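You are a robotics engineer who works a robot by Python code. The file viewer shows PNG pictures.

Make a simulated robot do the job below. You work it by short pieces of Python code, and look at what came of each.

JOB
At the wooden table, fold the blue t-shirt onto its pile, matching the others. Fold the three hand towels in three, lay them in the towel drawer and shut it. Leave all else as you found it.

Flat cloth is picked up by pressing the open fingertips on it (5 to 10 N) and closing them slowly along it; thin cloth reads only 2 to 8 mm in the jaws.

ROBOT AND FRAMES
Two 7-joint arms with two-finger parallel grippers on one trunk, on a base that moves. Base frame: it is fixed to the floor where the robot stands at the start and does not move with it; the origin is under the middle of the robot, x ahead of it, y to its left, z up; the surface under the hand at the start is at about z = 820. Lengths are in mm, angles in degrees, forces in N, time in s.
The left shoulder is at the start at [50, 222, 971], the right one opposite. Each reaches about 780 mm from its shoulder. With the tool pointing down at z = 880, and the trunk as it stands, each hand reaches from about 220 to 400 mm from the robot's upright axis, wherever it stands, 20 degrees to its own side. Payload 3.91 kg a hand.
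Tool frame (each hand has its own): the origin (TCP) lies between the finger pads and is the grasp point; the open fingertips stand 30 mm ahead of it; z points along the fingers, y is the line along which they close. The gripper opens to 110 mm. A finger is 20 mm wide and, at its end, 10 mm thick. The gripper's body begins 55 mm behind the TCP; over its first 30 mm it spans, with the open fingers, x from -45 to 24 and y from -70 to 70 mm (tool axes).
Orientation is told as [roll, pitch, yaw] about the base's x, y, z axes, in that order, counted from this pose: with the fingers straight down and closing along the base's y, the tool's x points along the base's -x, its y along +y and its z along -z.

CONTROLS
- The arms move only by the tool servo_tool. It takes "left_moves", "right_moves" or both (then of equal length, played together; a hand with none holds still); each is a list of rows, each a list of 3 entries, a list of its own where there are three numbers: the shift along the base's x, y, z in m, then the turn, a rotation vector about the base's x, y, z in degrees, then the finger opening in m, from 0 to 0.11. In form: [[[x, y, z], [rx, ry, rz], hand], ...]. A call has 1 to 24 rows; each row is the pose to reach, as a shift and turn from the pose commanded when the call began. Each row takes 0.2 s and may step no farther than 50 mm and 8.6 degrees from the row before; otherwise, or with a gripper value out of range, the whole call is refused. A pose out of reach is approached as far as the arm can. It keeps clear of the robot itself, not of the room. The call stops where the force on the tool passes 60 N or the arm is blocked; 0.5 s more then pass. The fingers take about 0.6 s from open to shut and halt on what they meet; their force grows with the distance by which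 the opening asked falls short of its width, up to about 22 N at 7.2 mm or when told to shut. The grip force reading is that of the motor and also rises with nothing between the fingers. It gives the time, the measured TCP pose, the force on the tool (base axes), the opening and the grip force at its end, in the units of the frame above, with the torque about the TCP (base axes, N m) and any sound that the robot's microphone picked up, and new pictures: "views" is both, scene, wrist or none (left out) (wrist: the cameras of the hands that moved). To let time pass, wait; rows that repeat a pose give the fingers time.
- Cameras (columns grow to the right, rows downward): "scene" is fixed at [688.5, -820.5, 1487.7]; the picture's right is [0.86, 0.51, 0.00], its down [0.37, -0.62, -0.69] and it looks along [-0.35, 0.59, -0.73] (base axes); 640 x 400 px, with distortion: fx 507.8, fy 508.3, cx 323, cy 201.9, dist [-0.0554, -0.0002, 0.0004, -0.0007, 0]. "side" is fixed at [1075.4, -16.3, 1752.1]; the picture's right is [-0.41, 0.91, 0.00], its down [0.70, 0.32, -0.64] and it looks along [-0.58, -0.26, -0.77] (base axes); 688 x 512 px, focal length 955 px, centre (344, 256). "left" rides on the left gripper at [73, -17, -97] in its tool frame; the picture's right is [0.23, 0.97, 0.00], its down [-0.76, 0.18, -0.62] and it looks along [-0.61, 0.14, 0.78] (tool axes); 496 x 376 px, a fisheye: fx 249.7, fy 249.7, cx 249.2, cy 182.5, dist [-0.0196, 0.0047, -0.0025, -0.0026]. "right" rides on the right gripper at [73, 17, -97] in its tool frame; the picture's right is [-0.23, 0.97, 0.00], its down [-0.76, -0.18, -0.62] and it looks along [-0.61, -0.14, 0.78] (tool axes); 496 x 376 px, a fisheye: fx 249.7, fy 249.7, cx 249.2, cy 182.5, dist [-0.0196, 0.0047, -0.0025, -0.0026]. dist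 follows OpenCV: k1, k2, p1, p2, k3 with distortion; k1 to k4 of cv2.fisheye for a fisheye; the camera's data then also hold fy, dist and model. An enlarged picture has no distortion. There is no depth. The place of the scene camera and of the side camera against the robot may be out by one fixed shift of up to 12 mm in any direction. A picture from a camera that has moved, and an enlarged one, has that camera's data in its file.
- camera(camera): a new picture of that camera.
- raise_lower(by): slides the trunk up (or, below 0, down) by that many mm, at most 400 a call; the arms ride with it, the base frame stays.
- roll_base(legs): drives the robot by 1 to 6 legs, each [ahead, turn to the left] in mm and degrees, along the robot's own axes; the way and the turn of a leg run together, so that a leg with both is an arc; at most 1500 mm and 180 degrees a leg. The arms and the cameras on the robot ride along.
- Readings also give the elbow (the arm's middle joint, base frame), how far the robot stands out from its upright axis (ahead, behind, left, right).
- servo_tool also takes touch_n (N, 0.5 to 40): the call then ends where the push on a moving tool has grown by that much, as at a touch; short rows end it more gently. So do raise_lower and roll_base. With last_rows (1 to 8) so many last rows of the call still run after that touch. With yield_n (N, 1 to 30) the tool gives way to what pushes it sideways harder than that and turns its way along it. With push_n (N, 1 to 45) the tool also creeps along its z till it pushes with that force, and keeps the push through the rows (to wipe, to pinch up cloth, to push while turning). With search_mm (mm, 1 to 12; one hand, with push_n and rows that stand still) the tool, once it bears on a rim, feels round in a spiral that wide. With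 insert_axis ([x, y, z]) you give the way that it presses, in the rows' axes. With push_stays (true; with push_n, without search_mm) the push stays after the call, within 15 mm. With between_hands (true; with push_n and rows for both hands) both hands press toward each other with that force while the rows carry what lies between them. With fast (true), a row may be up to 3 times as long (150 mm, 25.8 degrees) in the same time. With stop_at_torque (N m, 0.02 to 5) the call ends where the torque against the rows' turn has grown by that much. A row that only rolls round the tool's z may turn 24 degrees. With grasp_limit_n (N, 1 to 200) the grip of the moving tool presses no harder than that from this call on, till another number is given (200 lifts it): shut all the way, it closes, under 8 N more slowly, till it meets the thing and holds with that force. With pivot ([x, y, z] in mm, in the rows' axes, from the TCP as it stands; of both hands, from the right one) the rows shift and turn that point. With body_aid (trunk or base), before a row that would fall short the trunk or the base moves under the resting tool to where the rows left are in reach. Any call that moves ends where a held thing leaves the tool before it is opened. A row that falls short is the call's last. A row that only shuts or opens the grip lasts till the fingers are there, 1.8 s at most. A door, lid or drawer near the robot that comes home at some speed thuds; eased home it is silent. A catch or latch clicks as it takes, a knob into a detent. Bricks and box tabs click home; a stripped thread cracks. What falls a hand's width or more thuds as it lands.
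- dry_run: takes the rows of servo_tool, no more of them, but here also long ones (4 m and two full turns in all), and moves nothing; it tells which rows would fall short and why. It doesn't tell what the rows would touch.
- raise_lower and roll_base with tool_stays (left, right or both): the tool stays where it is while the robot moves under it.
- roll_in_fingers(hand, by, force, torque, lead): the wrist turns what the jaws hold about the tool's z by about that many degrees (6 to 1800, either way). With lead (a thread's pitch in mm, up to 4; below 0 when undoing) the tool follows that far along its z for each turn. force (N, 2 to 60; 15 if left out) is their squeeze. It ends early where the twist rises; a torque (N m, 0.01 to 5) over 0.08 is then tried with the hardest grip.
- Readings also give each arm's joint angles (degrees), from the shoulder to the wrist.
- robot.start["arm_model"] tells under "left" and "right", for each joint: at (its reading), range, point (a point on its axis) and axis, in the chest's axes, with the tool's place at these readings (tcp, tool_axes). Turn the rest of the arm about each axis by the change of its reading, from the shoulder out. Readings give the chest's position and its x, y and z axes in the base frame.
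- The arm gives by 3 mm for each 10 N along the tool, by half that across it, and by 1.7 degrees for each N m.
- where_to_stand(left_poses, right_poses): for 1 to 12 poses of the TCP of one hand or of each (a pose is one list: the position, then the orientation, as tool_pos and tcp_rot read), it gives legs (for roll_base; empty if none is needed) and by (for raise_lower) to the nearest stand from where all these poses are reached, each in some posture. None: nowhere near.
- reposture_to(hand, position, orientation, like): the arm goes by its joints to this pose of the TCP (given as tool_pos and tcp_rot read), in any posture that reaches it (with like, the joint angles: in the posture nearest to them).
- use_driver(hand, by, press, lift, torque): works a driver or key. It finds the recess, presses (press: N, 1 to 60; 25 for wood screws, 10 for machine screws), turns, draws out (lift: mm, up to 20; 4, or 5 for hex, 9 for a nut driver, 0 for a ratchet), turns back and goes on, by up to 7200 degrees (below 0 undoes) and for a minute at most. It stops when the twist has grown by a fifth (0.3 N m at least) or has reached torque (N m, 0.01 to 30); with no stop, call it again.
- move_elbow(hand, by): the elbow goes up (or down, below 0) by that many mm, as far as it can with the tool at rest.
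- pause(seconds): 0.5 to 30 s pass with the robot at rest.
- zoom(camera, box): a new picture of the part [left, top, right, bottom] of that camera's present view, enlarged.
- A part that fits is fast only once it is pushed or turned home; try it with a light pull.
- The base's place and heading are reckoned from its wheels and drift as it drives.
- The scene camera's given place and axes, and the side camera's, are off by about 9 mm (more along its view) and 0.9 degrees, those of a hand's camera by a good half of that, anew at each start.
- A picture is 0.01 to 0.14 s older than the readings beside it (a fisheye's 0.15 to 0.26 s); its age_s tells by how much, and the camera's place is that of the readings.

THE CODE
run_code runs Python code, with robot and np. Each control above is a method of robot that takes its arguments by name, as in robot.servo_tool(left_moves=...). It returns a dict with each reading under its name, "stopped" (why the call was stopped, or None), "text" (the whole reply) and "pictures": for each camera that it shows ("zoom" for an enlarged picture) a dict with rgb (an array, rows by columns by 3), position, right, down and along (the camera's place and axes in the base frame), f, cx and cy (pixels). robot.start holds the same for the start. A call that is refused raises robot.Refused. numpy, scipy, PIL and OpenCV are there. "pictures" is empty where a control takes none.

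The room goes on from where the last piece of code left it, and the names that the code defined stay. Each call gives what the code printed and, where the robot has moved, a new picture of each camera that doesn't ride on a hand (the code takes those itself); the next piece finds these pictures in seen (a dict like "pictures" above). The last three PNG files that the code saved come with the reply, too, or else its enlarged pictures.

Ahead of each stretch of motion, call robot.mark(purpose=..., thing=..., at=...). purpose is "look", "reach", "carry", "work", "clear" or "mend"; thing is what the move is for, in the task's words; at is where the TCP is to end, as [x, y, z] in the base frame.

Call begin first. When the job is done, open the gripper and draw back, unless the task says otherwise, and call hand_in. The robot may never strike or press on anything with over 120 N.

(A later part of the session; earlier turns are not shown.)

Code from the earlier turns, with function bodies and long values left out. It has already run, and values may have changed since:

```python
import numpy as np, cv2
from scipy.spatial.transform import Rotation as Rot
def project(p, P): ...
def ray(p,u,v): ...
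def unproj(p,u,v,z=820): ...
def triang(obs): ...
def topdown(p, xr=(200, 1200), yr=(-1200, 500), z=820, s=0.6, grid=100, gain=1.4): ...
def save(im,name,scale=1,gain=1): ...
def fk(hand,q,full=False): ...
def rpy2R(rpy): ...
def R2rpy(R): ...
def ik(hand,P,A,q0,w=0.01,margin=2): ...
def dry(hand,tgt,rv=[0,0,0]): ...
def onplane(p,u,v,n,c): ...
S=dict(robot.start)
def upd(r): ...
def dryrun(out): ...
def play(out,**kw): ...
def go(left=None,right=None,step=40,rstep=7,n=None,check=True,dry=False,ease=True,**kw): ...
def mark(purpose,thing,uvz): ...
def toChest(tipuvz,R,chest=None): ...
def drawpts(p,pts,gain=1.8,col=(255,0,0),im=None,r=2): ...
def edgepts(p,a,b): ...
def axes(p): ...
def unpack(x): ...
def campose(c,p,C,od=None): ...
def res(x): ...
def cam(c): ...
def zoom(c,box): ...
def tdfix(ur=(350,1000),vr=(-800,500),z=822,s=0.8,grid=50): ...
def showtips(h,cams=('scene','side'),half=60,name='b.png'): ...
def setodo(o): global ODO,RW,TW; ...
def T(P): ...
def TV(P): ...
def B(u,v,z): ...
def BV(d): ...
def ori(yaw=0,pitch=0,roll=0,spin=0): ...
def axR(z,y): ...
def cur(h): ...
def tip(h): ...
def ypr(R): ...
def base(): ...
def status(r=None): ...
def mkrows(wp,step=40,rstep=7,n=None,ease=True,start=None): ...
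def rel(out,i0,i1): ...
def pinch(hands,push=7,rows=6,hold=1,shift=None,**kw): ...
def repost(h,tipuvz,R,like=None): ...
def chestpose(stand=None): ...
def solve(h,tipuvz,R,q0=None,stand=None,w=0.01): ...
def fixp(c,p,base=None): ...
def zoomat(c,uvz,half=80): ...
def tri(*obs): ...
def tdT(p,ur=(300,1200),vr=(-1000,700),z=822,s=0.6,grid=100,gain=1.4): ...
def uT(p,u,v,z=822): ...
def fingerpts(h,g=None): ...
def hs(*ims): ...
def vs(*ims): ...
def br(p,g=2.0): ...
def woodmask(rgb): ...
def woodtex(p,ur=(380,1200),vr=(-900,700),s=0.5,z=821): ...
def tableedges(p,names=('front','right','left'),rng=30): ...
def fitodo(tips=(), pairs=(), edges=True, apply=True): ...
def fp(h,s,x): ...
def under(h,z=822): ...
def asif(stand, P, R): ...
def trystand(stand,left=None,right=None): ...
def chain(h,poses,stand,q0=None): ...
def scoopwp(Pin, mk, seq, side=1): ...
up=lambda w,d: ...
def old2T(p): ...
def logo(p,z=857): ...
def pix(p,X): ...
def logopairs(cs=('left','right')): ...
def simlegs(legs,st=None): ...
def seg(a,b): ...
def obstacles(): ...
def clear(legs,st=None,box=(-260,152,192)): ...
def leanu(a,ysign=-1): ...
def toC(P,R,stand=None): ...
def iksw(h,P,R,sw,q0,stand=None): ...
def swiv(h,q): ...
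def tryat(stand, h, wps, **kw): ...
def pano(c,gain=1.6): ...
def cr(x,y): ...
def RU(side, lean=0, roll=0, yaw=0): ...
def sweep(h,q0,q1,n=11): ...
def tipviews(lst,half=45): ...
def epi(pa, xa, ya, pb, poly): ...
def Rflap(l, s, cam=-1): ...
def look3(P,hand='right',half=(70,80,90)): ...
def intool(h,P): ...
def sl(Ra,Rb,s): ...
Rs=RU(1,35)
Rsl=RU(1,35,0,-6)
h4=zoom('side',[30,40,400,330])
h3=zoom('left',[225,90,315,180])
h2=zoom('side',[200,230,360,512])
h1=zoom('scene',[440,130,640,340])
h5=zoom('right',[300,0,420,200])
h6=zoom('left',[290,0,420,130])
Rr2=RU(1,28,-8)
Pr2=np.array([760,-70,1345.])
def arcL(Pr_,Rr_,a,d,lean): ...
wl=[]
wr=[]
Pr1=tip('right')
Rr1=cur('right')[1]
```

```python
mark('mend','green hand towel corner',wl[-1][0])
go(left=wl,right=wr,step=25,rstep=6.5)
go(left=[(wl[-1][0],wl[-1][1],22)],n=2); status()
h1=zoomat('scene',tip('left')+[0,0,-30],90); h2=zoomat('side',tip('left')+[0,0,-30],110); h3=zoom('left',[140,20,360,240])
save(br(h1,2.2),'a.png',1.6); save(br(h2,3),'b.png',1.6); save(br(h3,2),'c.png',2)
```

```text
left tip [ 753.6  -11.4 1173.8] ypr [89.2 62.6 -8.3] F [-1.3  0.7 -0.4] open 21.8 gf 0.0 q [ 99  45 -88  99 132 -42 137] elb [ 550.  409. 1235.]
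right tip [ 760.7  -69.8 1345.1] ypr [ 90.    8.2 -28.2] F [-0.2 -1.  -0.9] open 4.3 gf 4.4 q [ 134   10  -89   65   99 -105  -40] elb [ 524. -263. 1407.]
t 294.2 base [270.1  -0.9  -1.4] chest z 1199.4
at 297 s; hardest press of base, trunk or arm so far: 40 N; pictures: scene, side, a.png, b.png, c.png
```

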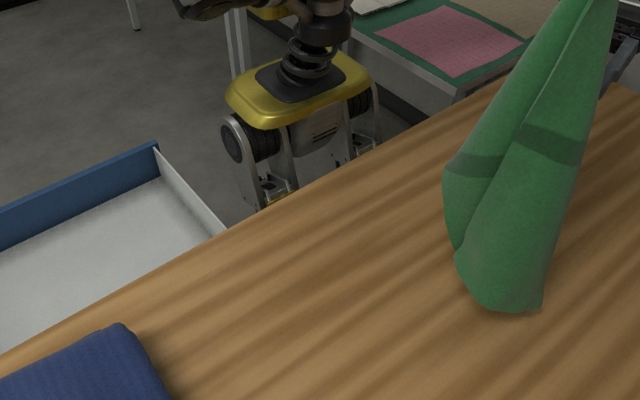

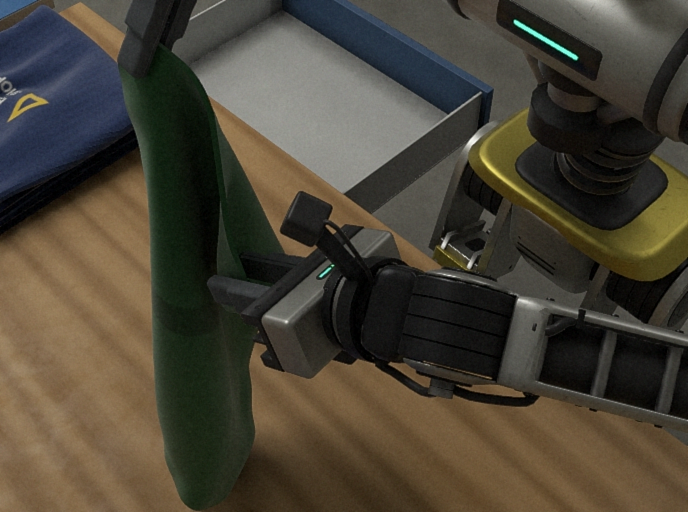

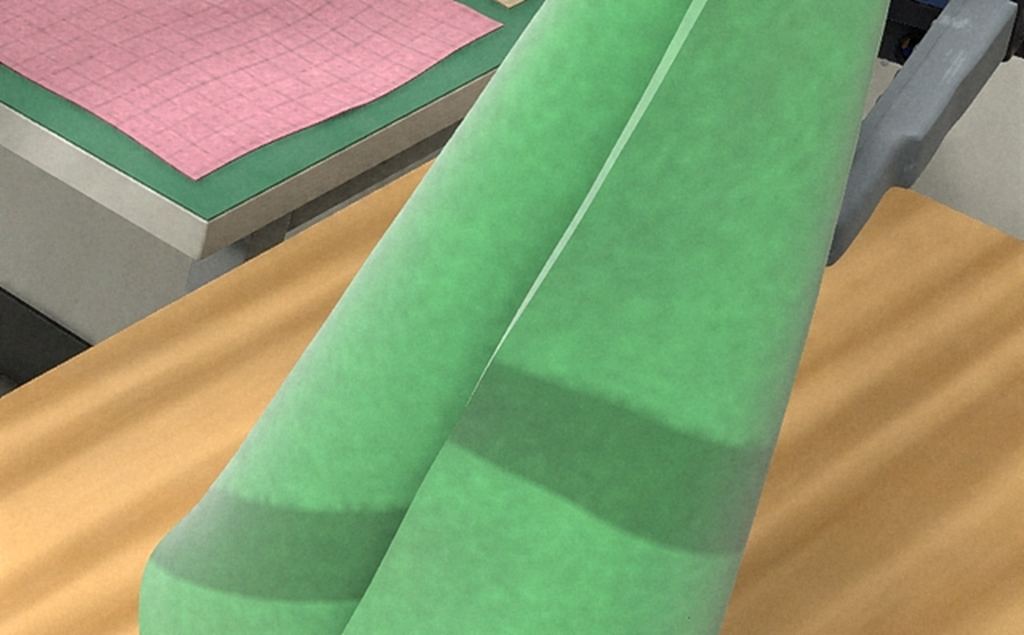

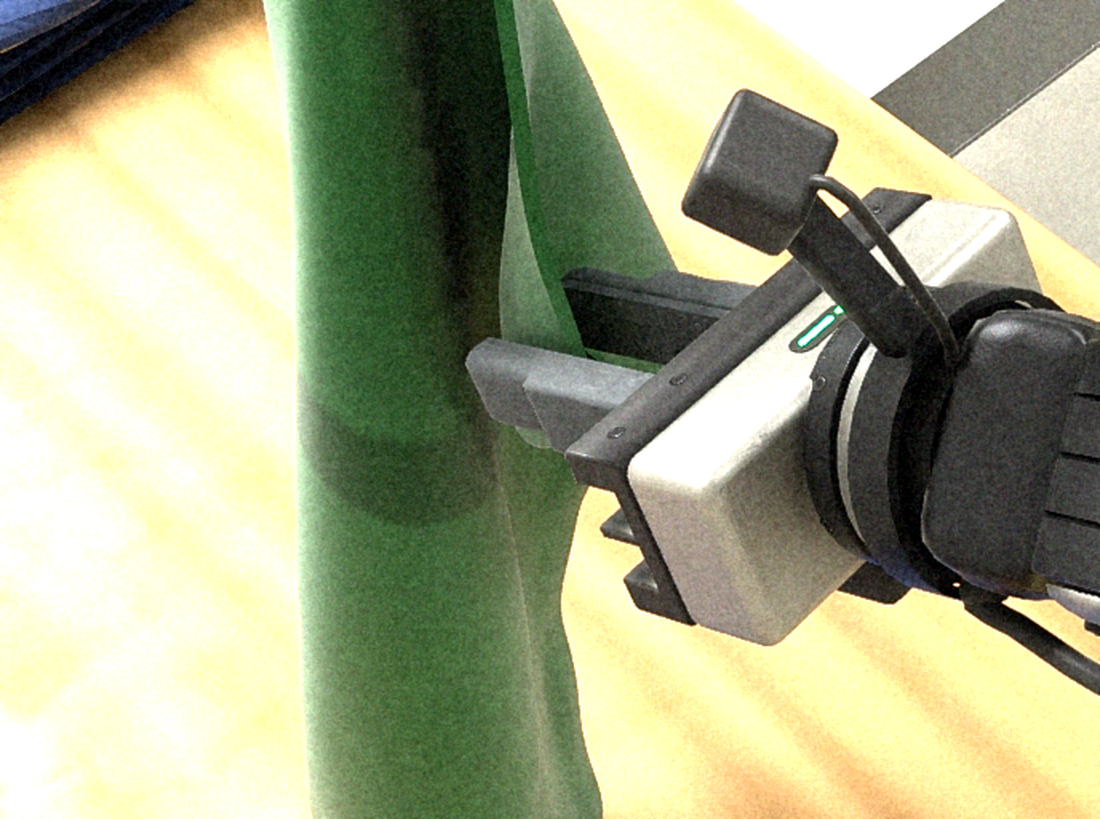

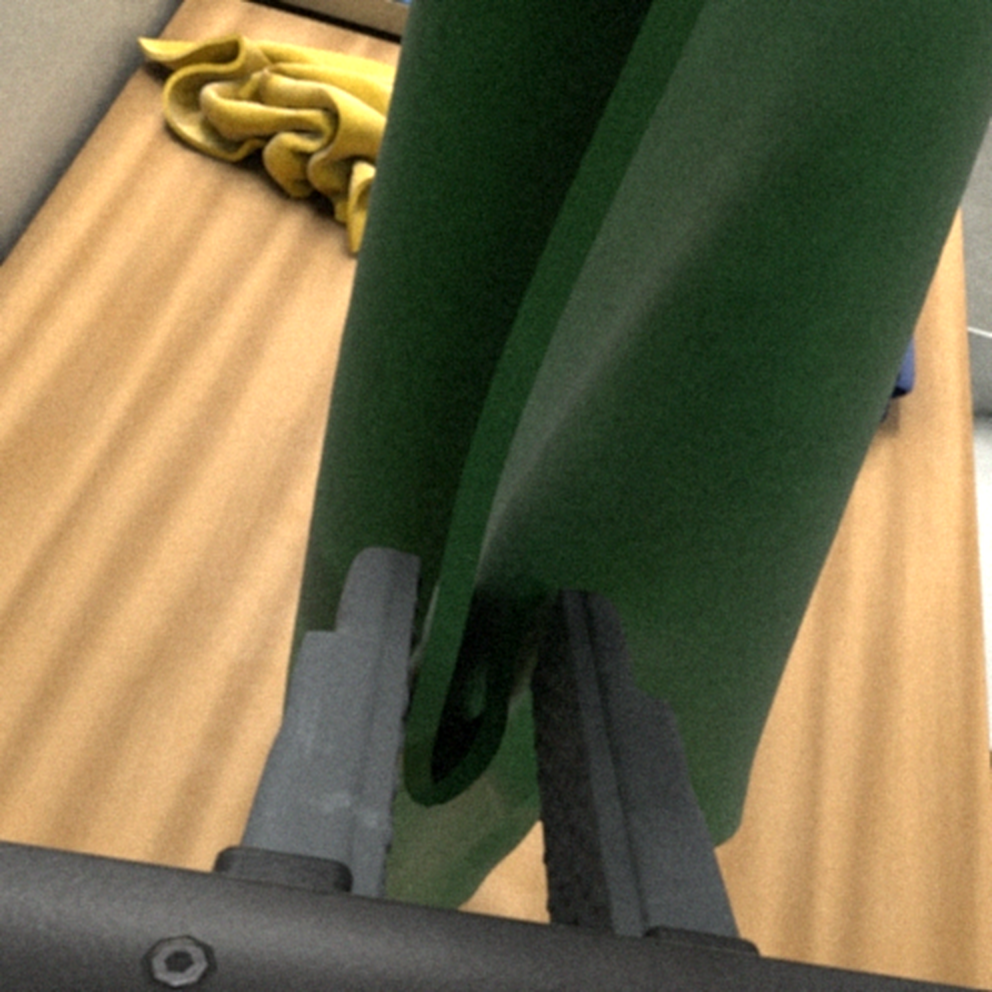

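```python
h3=zoom('left',[215,130,285,225]); save(br(h3,5),'c.png',2)
h2=zoomat('side',tip('left')+[0,10,-30],45); save(br(h2,3.5),'b.png',1.6)
h5=cam('right'); save(br(h5,2.5),'a.png',2)
```

```text
at 302 s; hardest press of base, trunk or arm so far: 40 N; pictures: c.png, b.png, a.png
```

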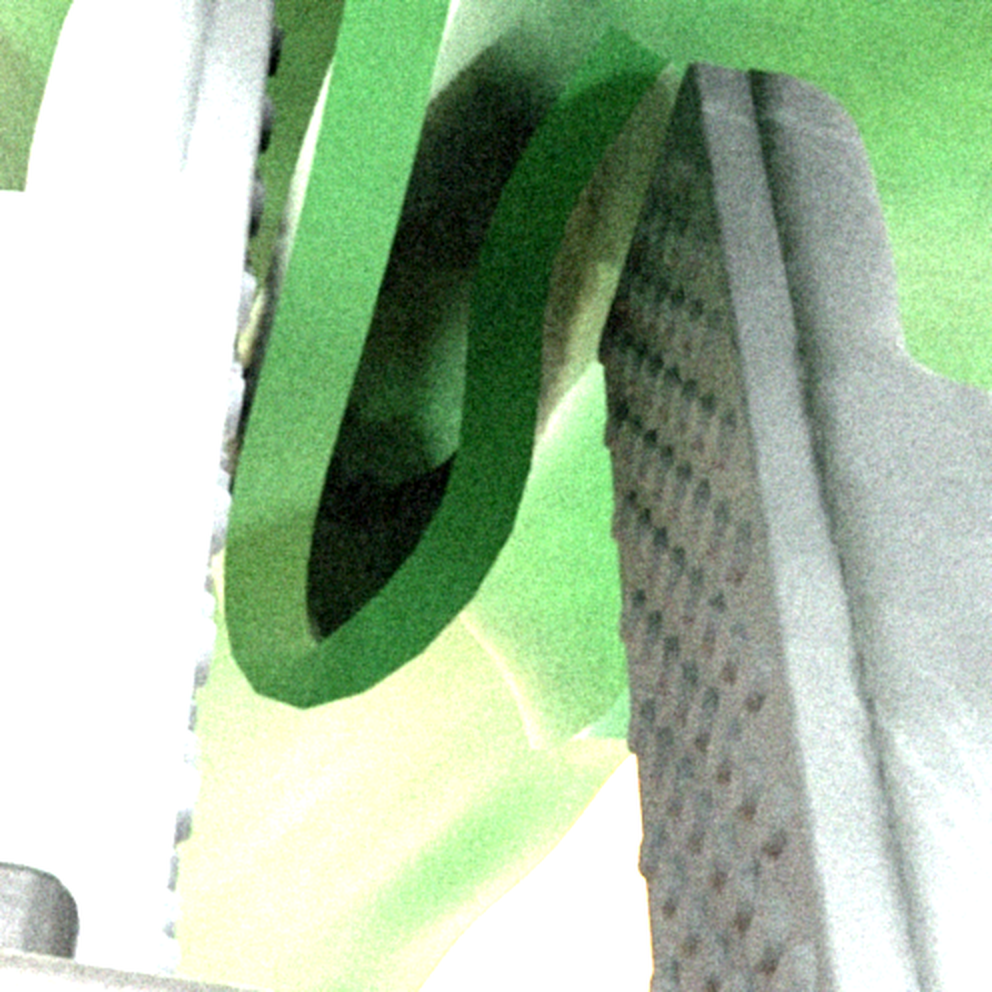

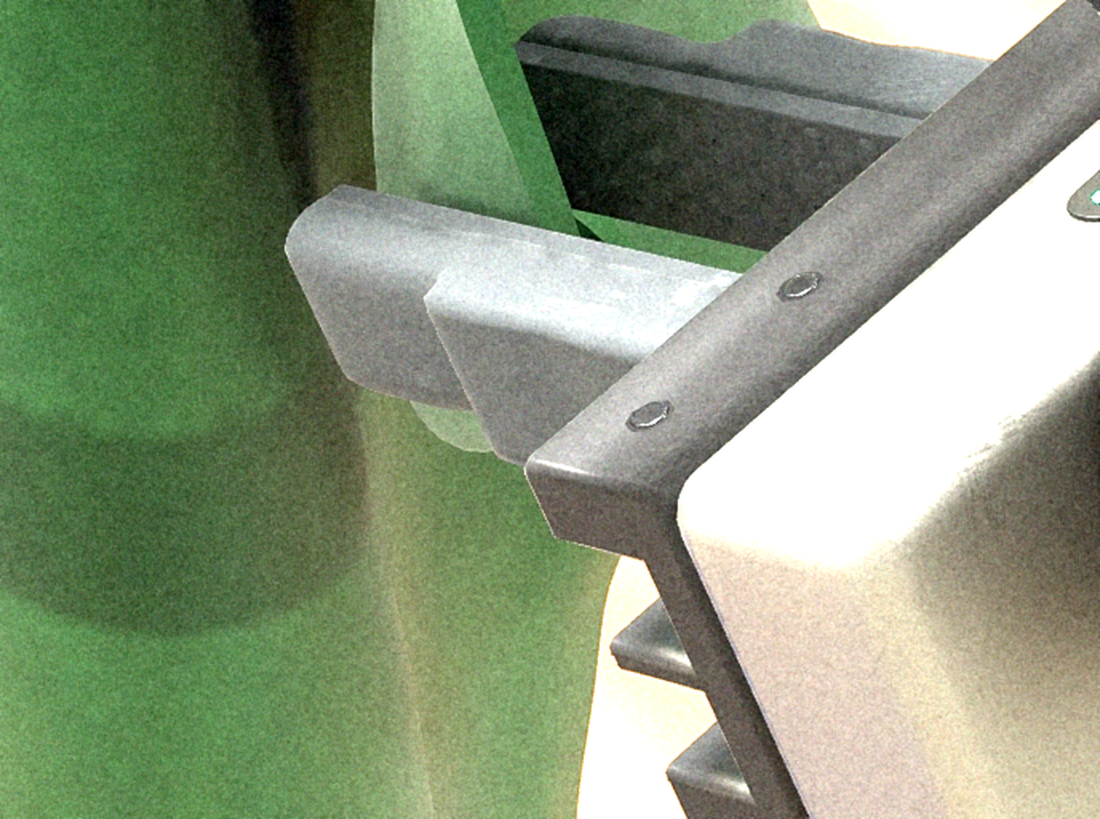

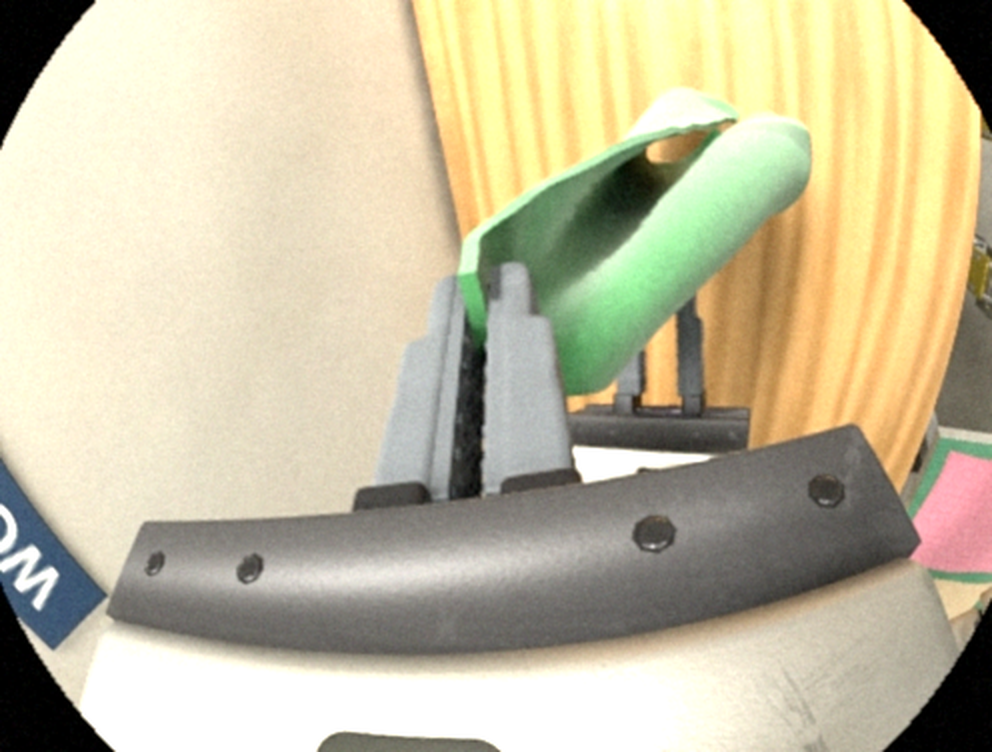

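```python
Rl=cur('left')[1]; Tl=tip('left'); print(np.round(Rl,2))
go(left=[(Tl+14*Rl[:,1]-10*Rl[:,2],Rl,56)],n=3); status()
h2=zoomat('side',tip('left')+[0,0,-30],90); h3=zoom('left',[140,40,360,260])
save(br(h2,3),'b.png',1.6); save(br(h3,3),'c.png',2)
```

```text
[[-0.  -1.   0.1]
 [-0.5 -0.1 -0.9]
 [ 0.9 -0.1 -0.5]]
left tip [ 738.8   -4.5 1177.3] ypr [89.3 62.6 -8.2] F [-2.9  1.2  1.2] open 56.2 gf 0.0 q [100  48 -88 103 131 -42 139] elb [ 541.  420. 1237.]
right tip [ 760.6  -69.8 1345.1] ypr [ 90.    8.2 -28.2] F [-0.1 -0.8 -0.8] open 4.3 gf 3.7 q [ 134   10  -89   65   99 -105  -40] elb [ 524. -263. 1407.]
t 302.6 base [270.1  -0.9  -1.4] chest z 1199.4
at 305 s; hardest press of base, trunk or arm so far: 40 N; pictures: scene, side, b.png, c.png
```

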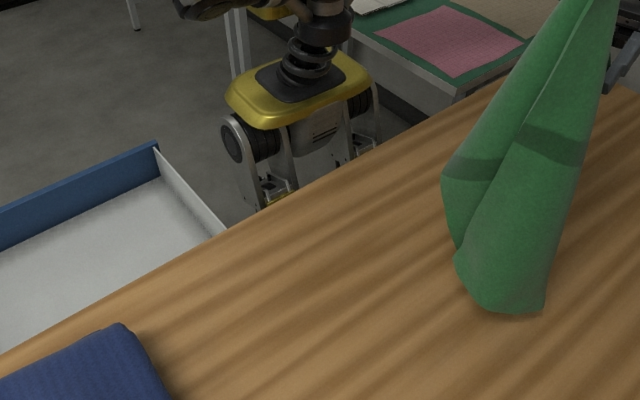

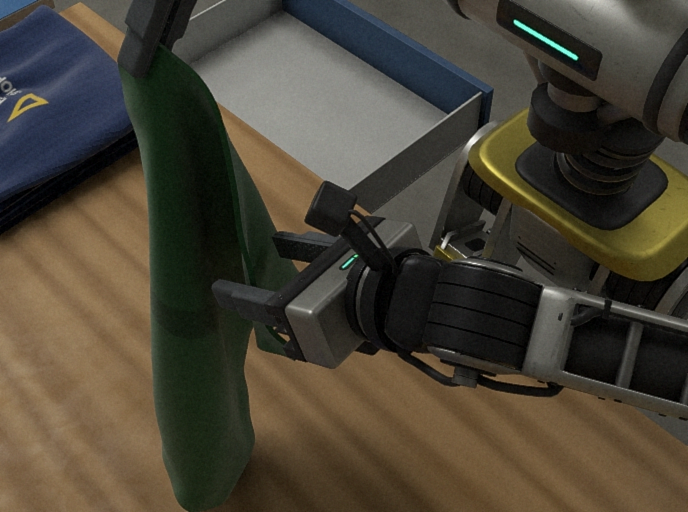

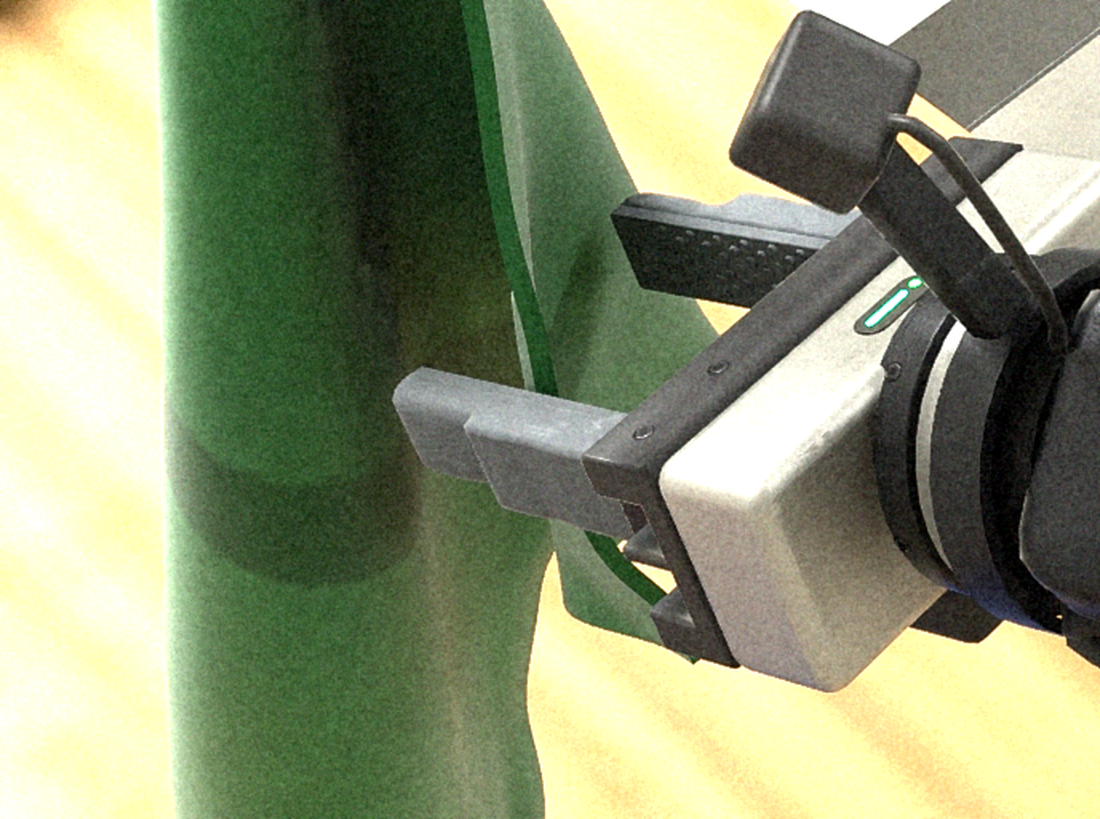

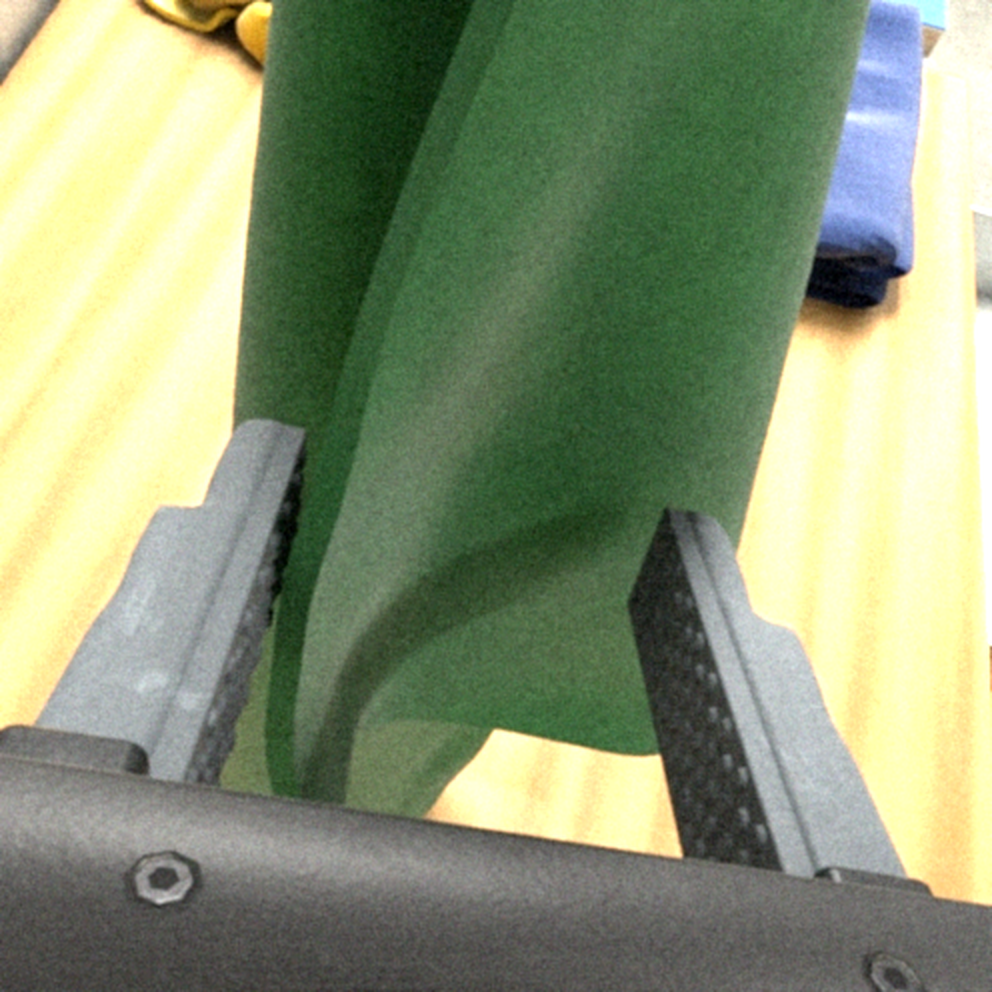

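```python
Rl=cur('left')[1]; Tl=tip('left')
for yt in (-25,-15,0,15):
    P_=onplane(h2,695/1.6,662/1.6,Rl[:,1],Rl[:,1]@Tl+yt); print(yt,np.round(P_),intool('left',P_))
ed=np.array([(480,0),(400,200),(350,400),(300,580),(285,700),(290,795)])/2
for x,y in ((480,50),(500,200),(530,310),(548,390),(600,545),(650,600)):
    P_,e=epi(h2,x/1.6,y/1.6,h3,ed); print(P_,e,intool('left',P_))
h5=zoom('right',[250,120,400,260]); save(br(h5,2.2),'a.png',2)
h1=zoom('scene',[540,40,640,200]); save(br(h1,2.2),'b.png',1.6)
```

```text
-25 [ 759.   63. 1142.] [-62.9 -25.  -40.4]
-15 [ 751.   53. 1123.] [-75.2 -15.  -24.5]
0 [ 739.   39. 1095.] [-93.5  -0.   -0.7]
15 [ 728.   25. 1066.] [-111.9   15.    23.2]
[ 747.1   -3.9 1261.5] 4.6 [ 74.4 -13.8 -37.8]
[ 754.     7.8 1239.9] 0.1 [ 49.8 -20.6 -37.4]
[ 756.9   17.1 1216.8] 0.2 [ 25.  -23.  -34.6]
[ 759.5   23.4 1198.9] 0.2 [  6.2 -25.1 -31.7]
[ 759.5   35.4 1156.8] 0.0 [-36.7 -23.7 -23.1]
[ 757.3   40.9 1143.4] 4.8 [-51.1 -21.3 -22.1]
at 305 s; hardest press of base, trunk or arm so far: 40 N; pictures: a.png, b.png
```

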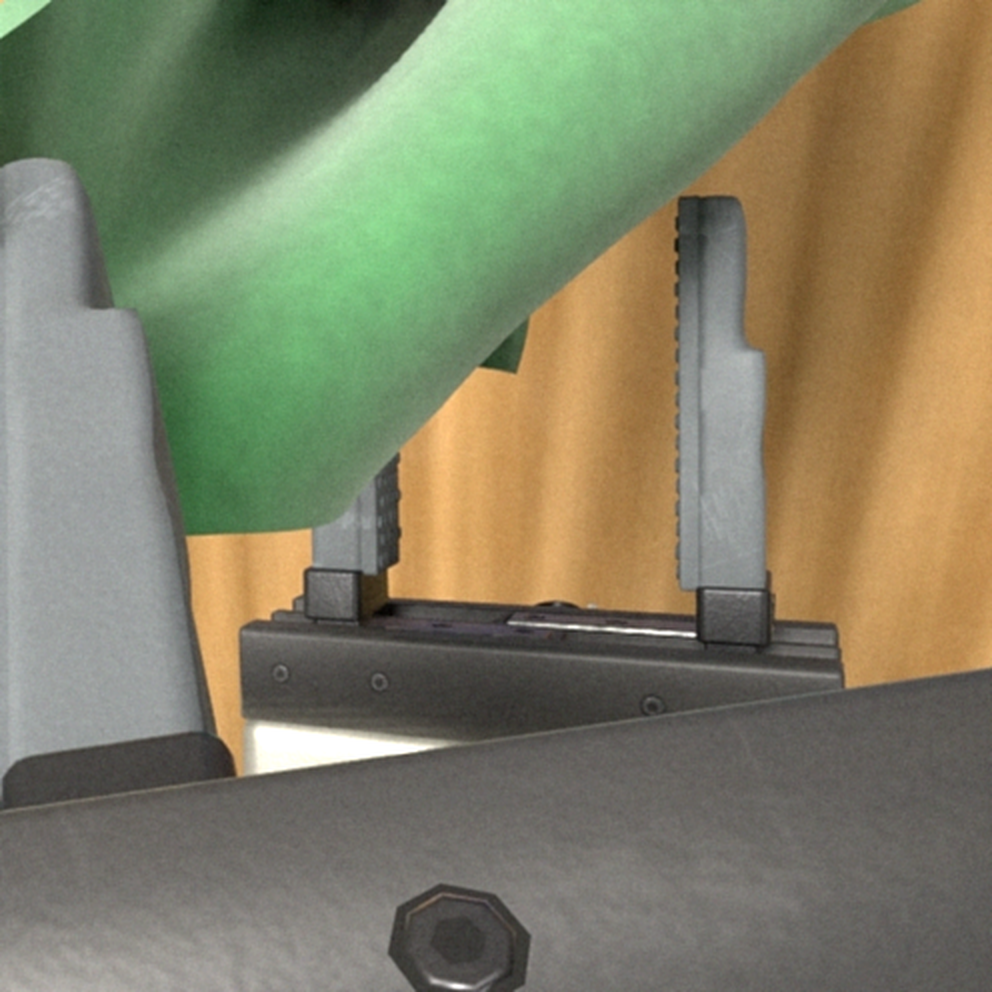

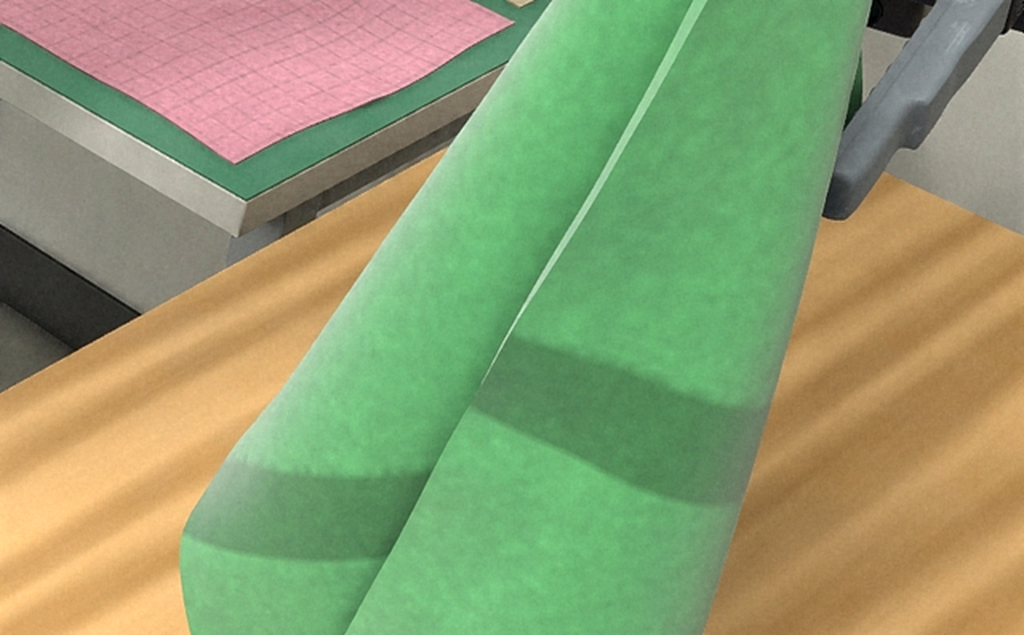

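```python
Pc_,e=tri((h2,697/1.6,660/1.6),(h5,517/2,373/2)); t_=intool('left',Pc_); print(Pc_,e,t_)
if e.max()<4:
    Rl2=Rot.from_rotvec(Rl[:,1]*np.radians(0)).as_matrix()@Rl
    d=Rl@np.array([t_[0]+19,-14,t_[2]+27])
    print(d)
    go(left=[(Tl+0.5*d-6*Rl[:,1],Rl,50),(Tl+d,Rl,44)],step=16); status()
    h2=zoomat('side',tip('left'),70); h3=zoom('left',[170,90,330,250]); h5=zoomat('right',tip('left'),60)
    save(br(h2,3),'b.png',1.4); save(hs(br(h3,3),br(h5,2.2)),'c.png',1.7)
```

```text
[ 750.1   59.1 1131. ] [3.8 3.8] [-70.5 -15.4 -33.4]
[ 13.3  30.9 -41.9]
left tip [ 752.4   26.5 1135.4] ypr [89.2 62.6 -8.3] F [-2.6  0.3  1. ] open 45.2 gf 0.1 q [ 92  51 -86 102 133 -43 130] elb [ 531.  434. 1209.]
right tip [ 760.7  -69.8 1345. ] ypr [ 90.    8.2 -28.2] F [-0.2 -0.9 -0.8] open 4.3 gf 4.1 q [ 134   10  -89   65   99 -105  -40] elb [ 524. -263. 1407.]
t 306.3 base [270.1  -0.9  -1.4] chest z 1199.4
at 307 s; hardest press of base, trunk or arm so far: 40 N; pictures: scene, side, b.png, c.png
```

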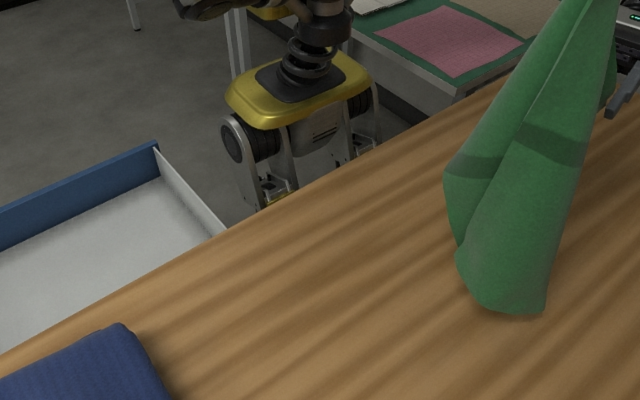

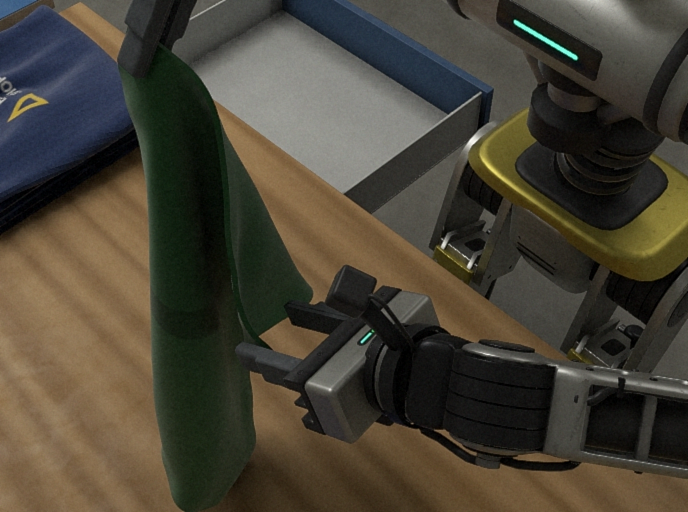

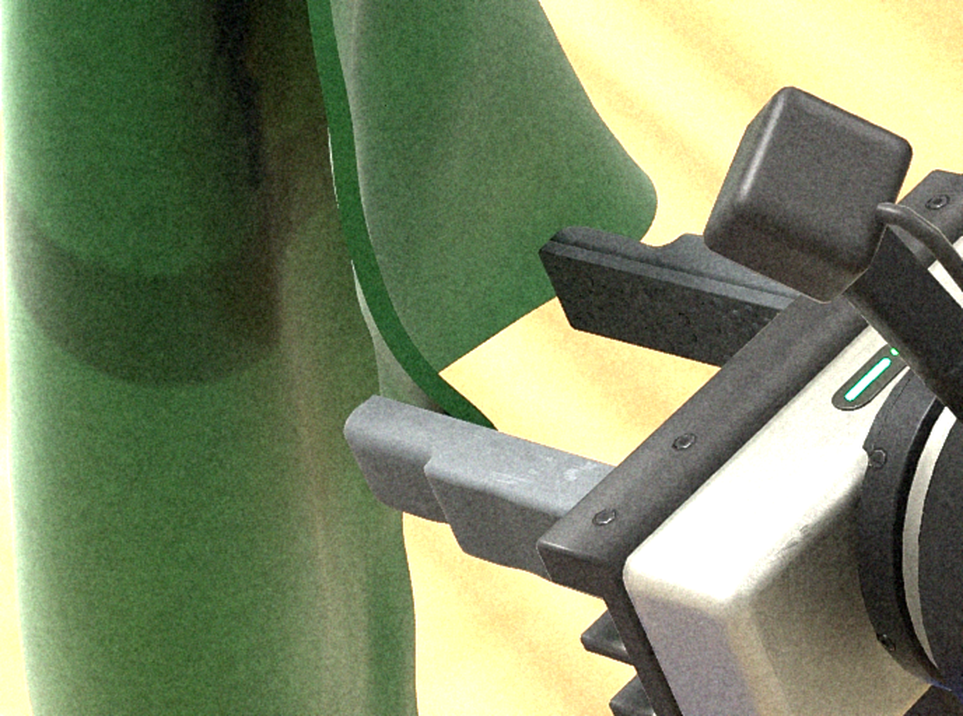

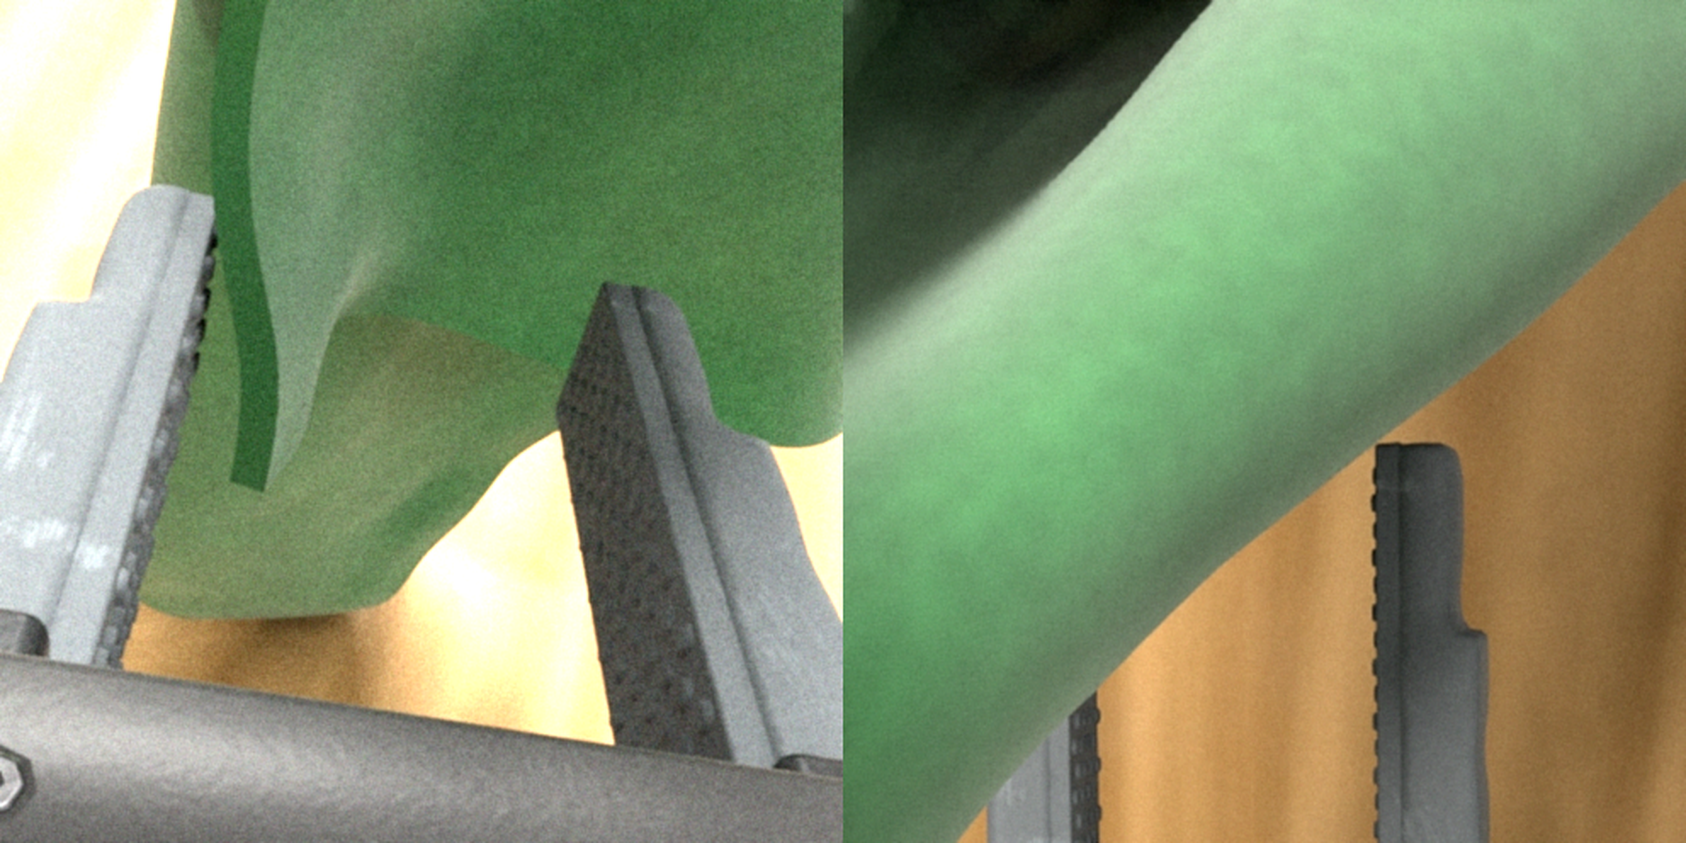

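```python
ed=np.array([(240,0),(230,150),(240,260),(258,380),(247,486)])/1.7
for x,y in ((345,200),(375,300),(420,372),(460,410),(492,430)):
    P_,e=epi(h2,x/1.4,y/1.4,h3,ed); print(P_,e,intool('left',P_))
for yt in (-20,-15,-10):
    P_=onplane(h3,247/1.7,486/1.7,Rl[:,1],Rl[:,1]@tip('left')+yt); print(yt,intool('left',P_))
```

```text
[ 771.4   17.1 1181.6] 8.3 [ 45.2 -20.8 -10.2]
[ 774.    24.7 1173.8] 0.1 [ 34.8 -23.8 -13. ]
[ 771.7   32.7 1156.3] 0.1 [ 15.6 -21.2 -12.4]
[ 768.3   39.1 1147.1] 0.0 [  4.5 -18.  -14.3]
[ 765.7   45.1 1144. ] 0.1 [ -1.  -15.9 -18.5]
-20 [ 185.   -20.2 -265.8]
-15 [-13.4 -15.  -19.9]
-10 [-211.7   -9.8  226.1]
at 307 s; hardest press of base, trunk or arm so far: 40 N; pictures: none, as the robot has not moved
```

```python
Tl=tip('left')
G=Tl+Rl@np.array([4,-14,11.])
go(left=[(Tl+Rl@np.array([3,-5,10.]),Rl,30),(G,Rl,0)],n=4,ease=False); status()
Pr1=tip('right'); Rr1=cur('right')[1]; Pr2=np.array([800,-135,1312.]); Rs=RU(1,32)
d0=np.linalg.norm((tip('left')-18*Rl[:,2])-(Pr1-18*Rr1[:,2])); print(d0)
wl=[];wr=[]
for s in (0.33,0.66,1):
    P_=Pr1+(Pr2-Pr1)*s; R_=sl(Rr1,Rs,s); wr.append((P_,R_,0))
    p_,r_=arcL(P_,R_,60*(1-s),d0+(250-d0)*s,8*(1-s)+32*s); wl.append((p_,r_,0)); print(np.round(p_))
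if S['left_opening']>2.5:
    mark('work','green hand towel',(800,-10,1312))
    go(left=wl,right=wr,step=26,rstep=6.5); status()
    h4=zoom('side',[0,20,460,400]); save(br(h4,3),'b.png',1.6)
    save(hs(br(cam('right'),1.8),br(cam('left'),1.8)),'a.png',1.6)
```

```text
left tip [ 767.3   16.3 1134.8] ypr [89.4 62.6 -8.1] F [-2.3 -0.2 -1.5] open 2.7 gf 22.0 q [ 94  48 -88  97 134 -43 128] elb [ 543.  421. 1212.]
right tip [ 760.   -69.5 1344.8] ypr [ 90.    8.3 -28.2] F [-0.5 -1.3  0.1] open 4.3 gf 4.8 q [ 135   10  -89   65   99 -105  -40] elb [ 523. -262. 1407.]
t 307.8 base [270.1  -0.9  -1.4] chest z 1198.4
239.5214326566458
[ 769.   85. 1179.]
[ 784.  113. 1237.]
[ 800.  114. 1312.]
left tip [ 799.5  114.4 1311.6] ypr [ 84.4  -0.3 -32.1] F [-1.6 -1.  -0.7] open 2.7 gf 21.7 q [ 136   28 -100   79  104  -88  136] elb [ 519.  337. 1391.]
right tip [ 800.4 -134.9 1312.2] ypr [ 89.8   0.2 -31.8] F [-0.8 -0.7 -0.6] open 4.3 gf 3.9 q [128  25 -88  76  95 -95 -40] elb [ 528. -340. 1371.]
t 311.1 base [270.1  -0.9  -1.4] chest z 1198.6
at 313 s; hardest press of base, trunk or arm so far: 40 N; pictures: scene, side, b.png, a.png
```

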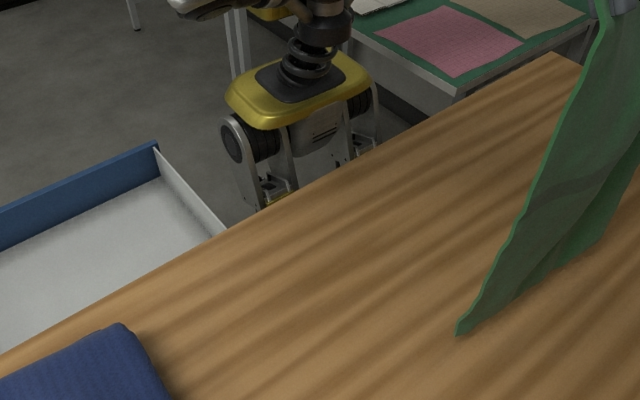

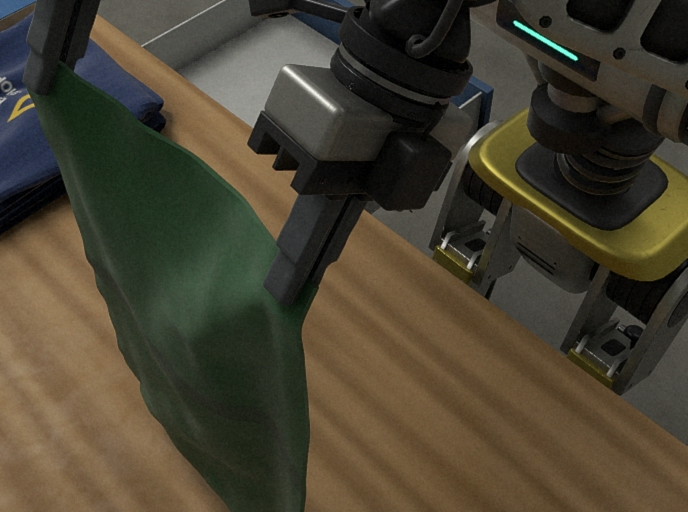

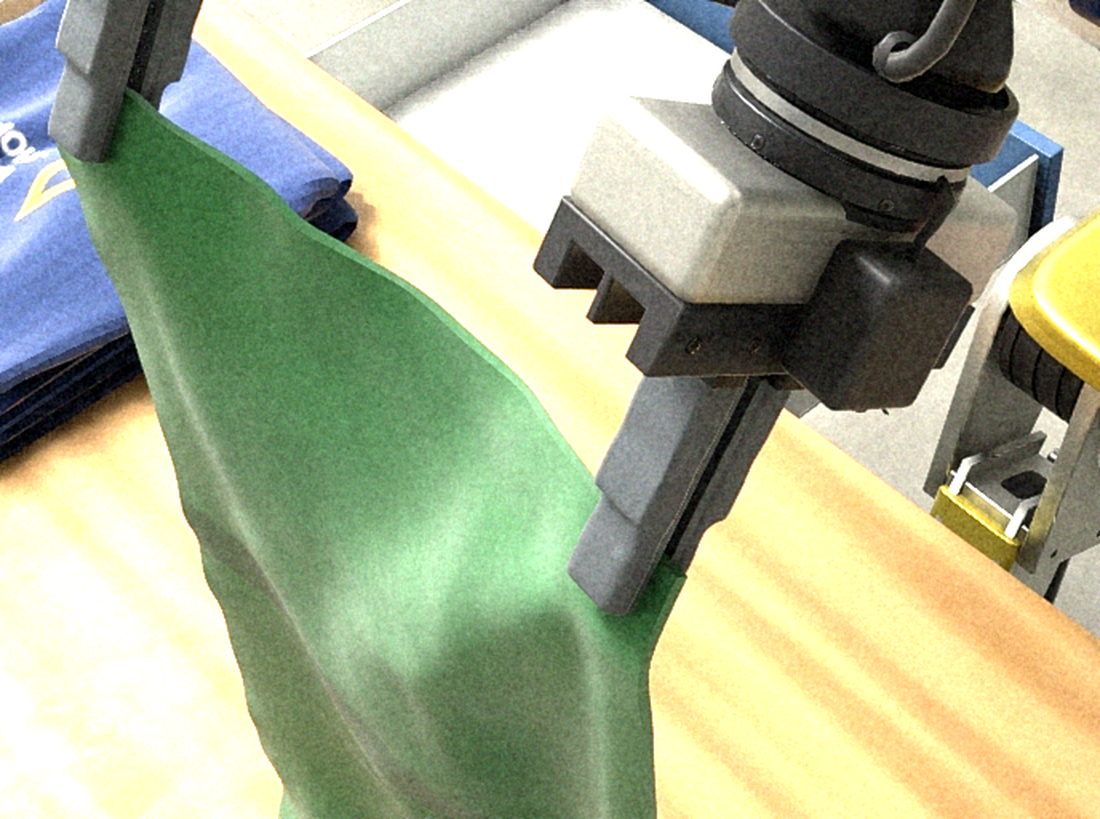

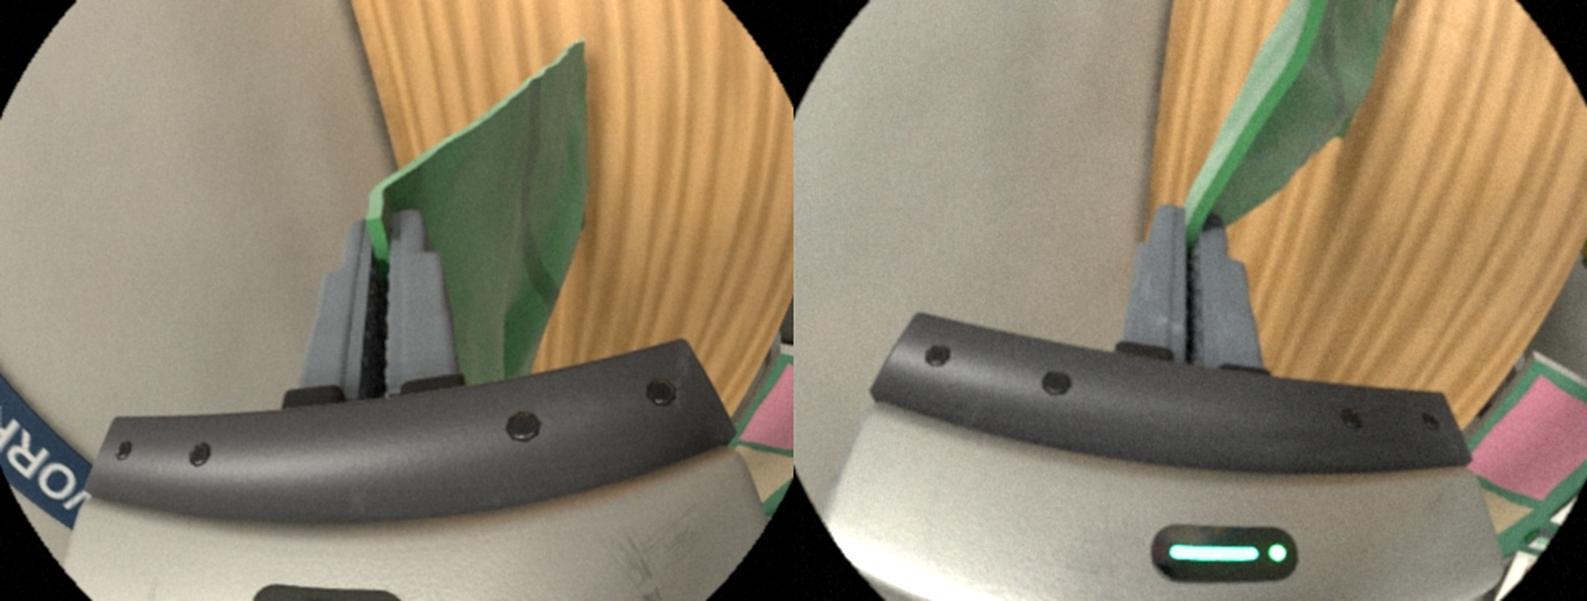

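```python
h1=zoom('scene',[430,190,640,350]); h5=zoom('right',[320,0,420,160]); h6=zoom('left',[290,0,400,110])
save(br(h1,2.2),'a.png',1.6); save(hs(br(h5,2.2),br(h6,2.2)),'b.png',1.6)
```

```text
at 315 s; hardest press of base, trunk or arm so far: 40 N; pictures: a.png, b.png
```

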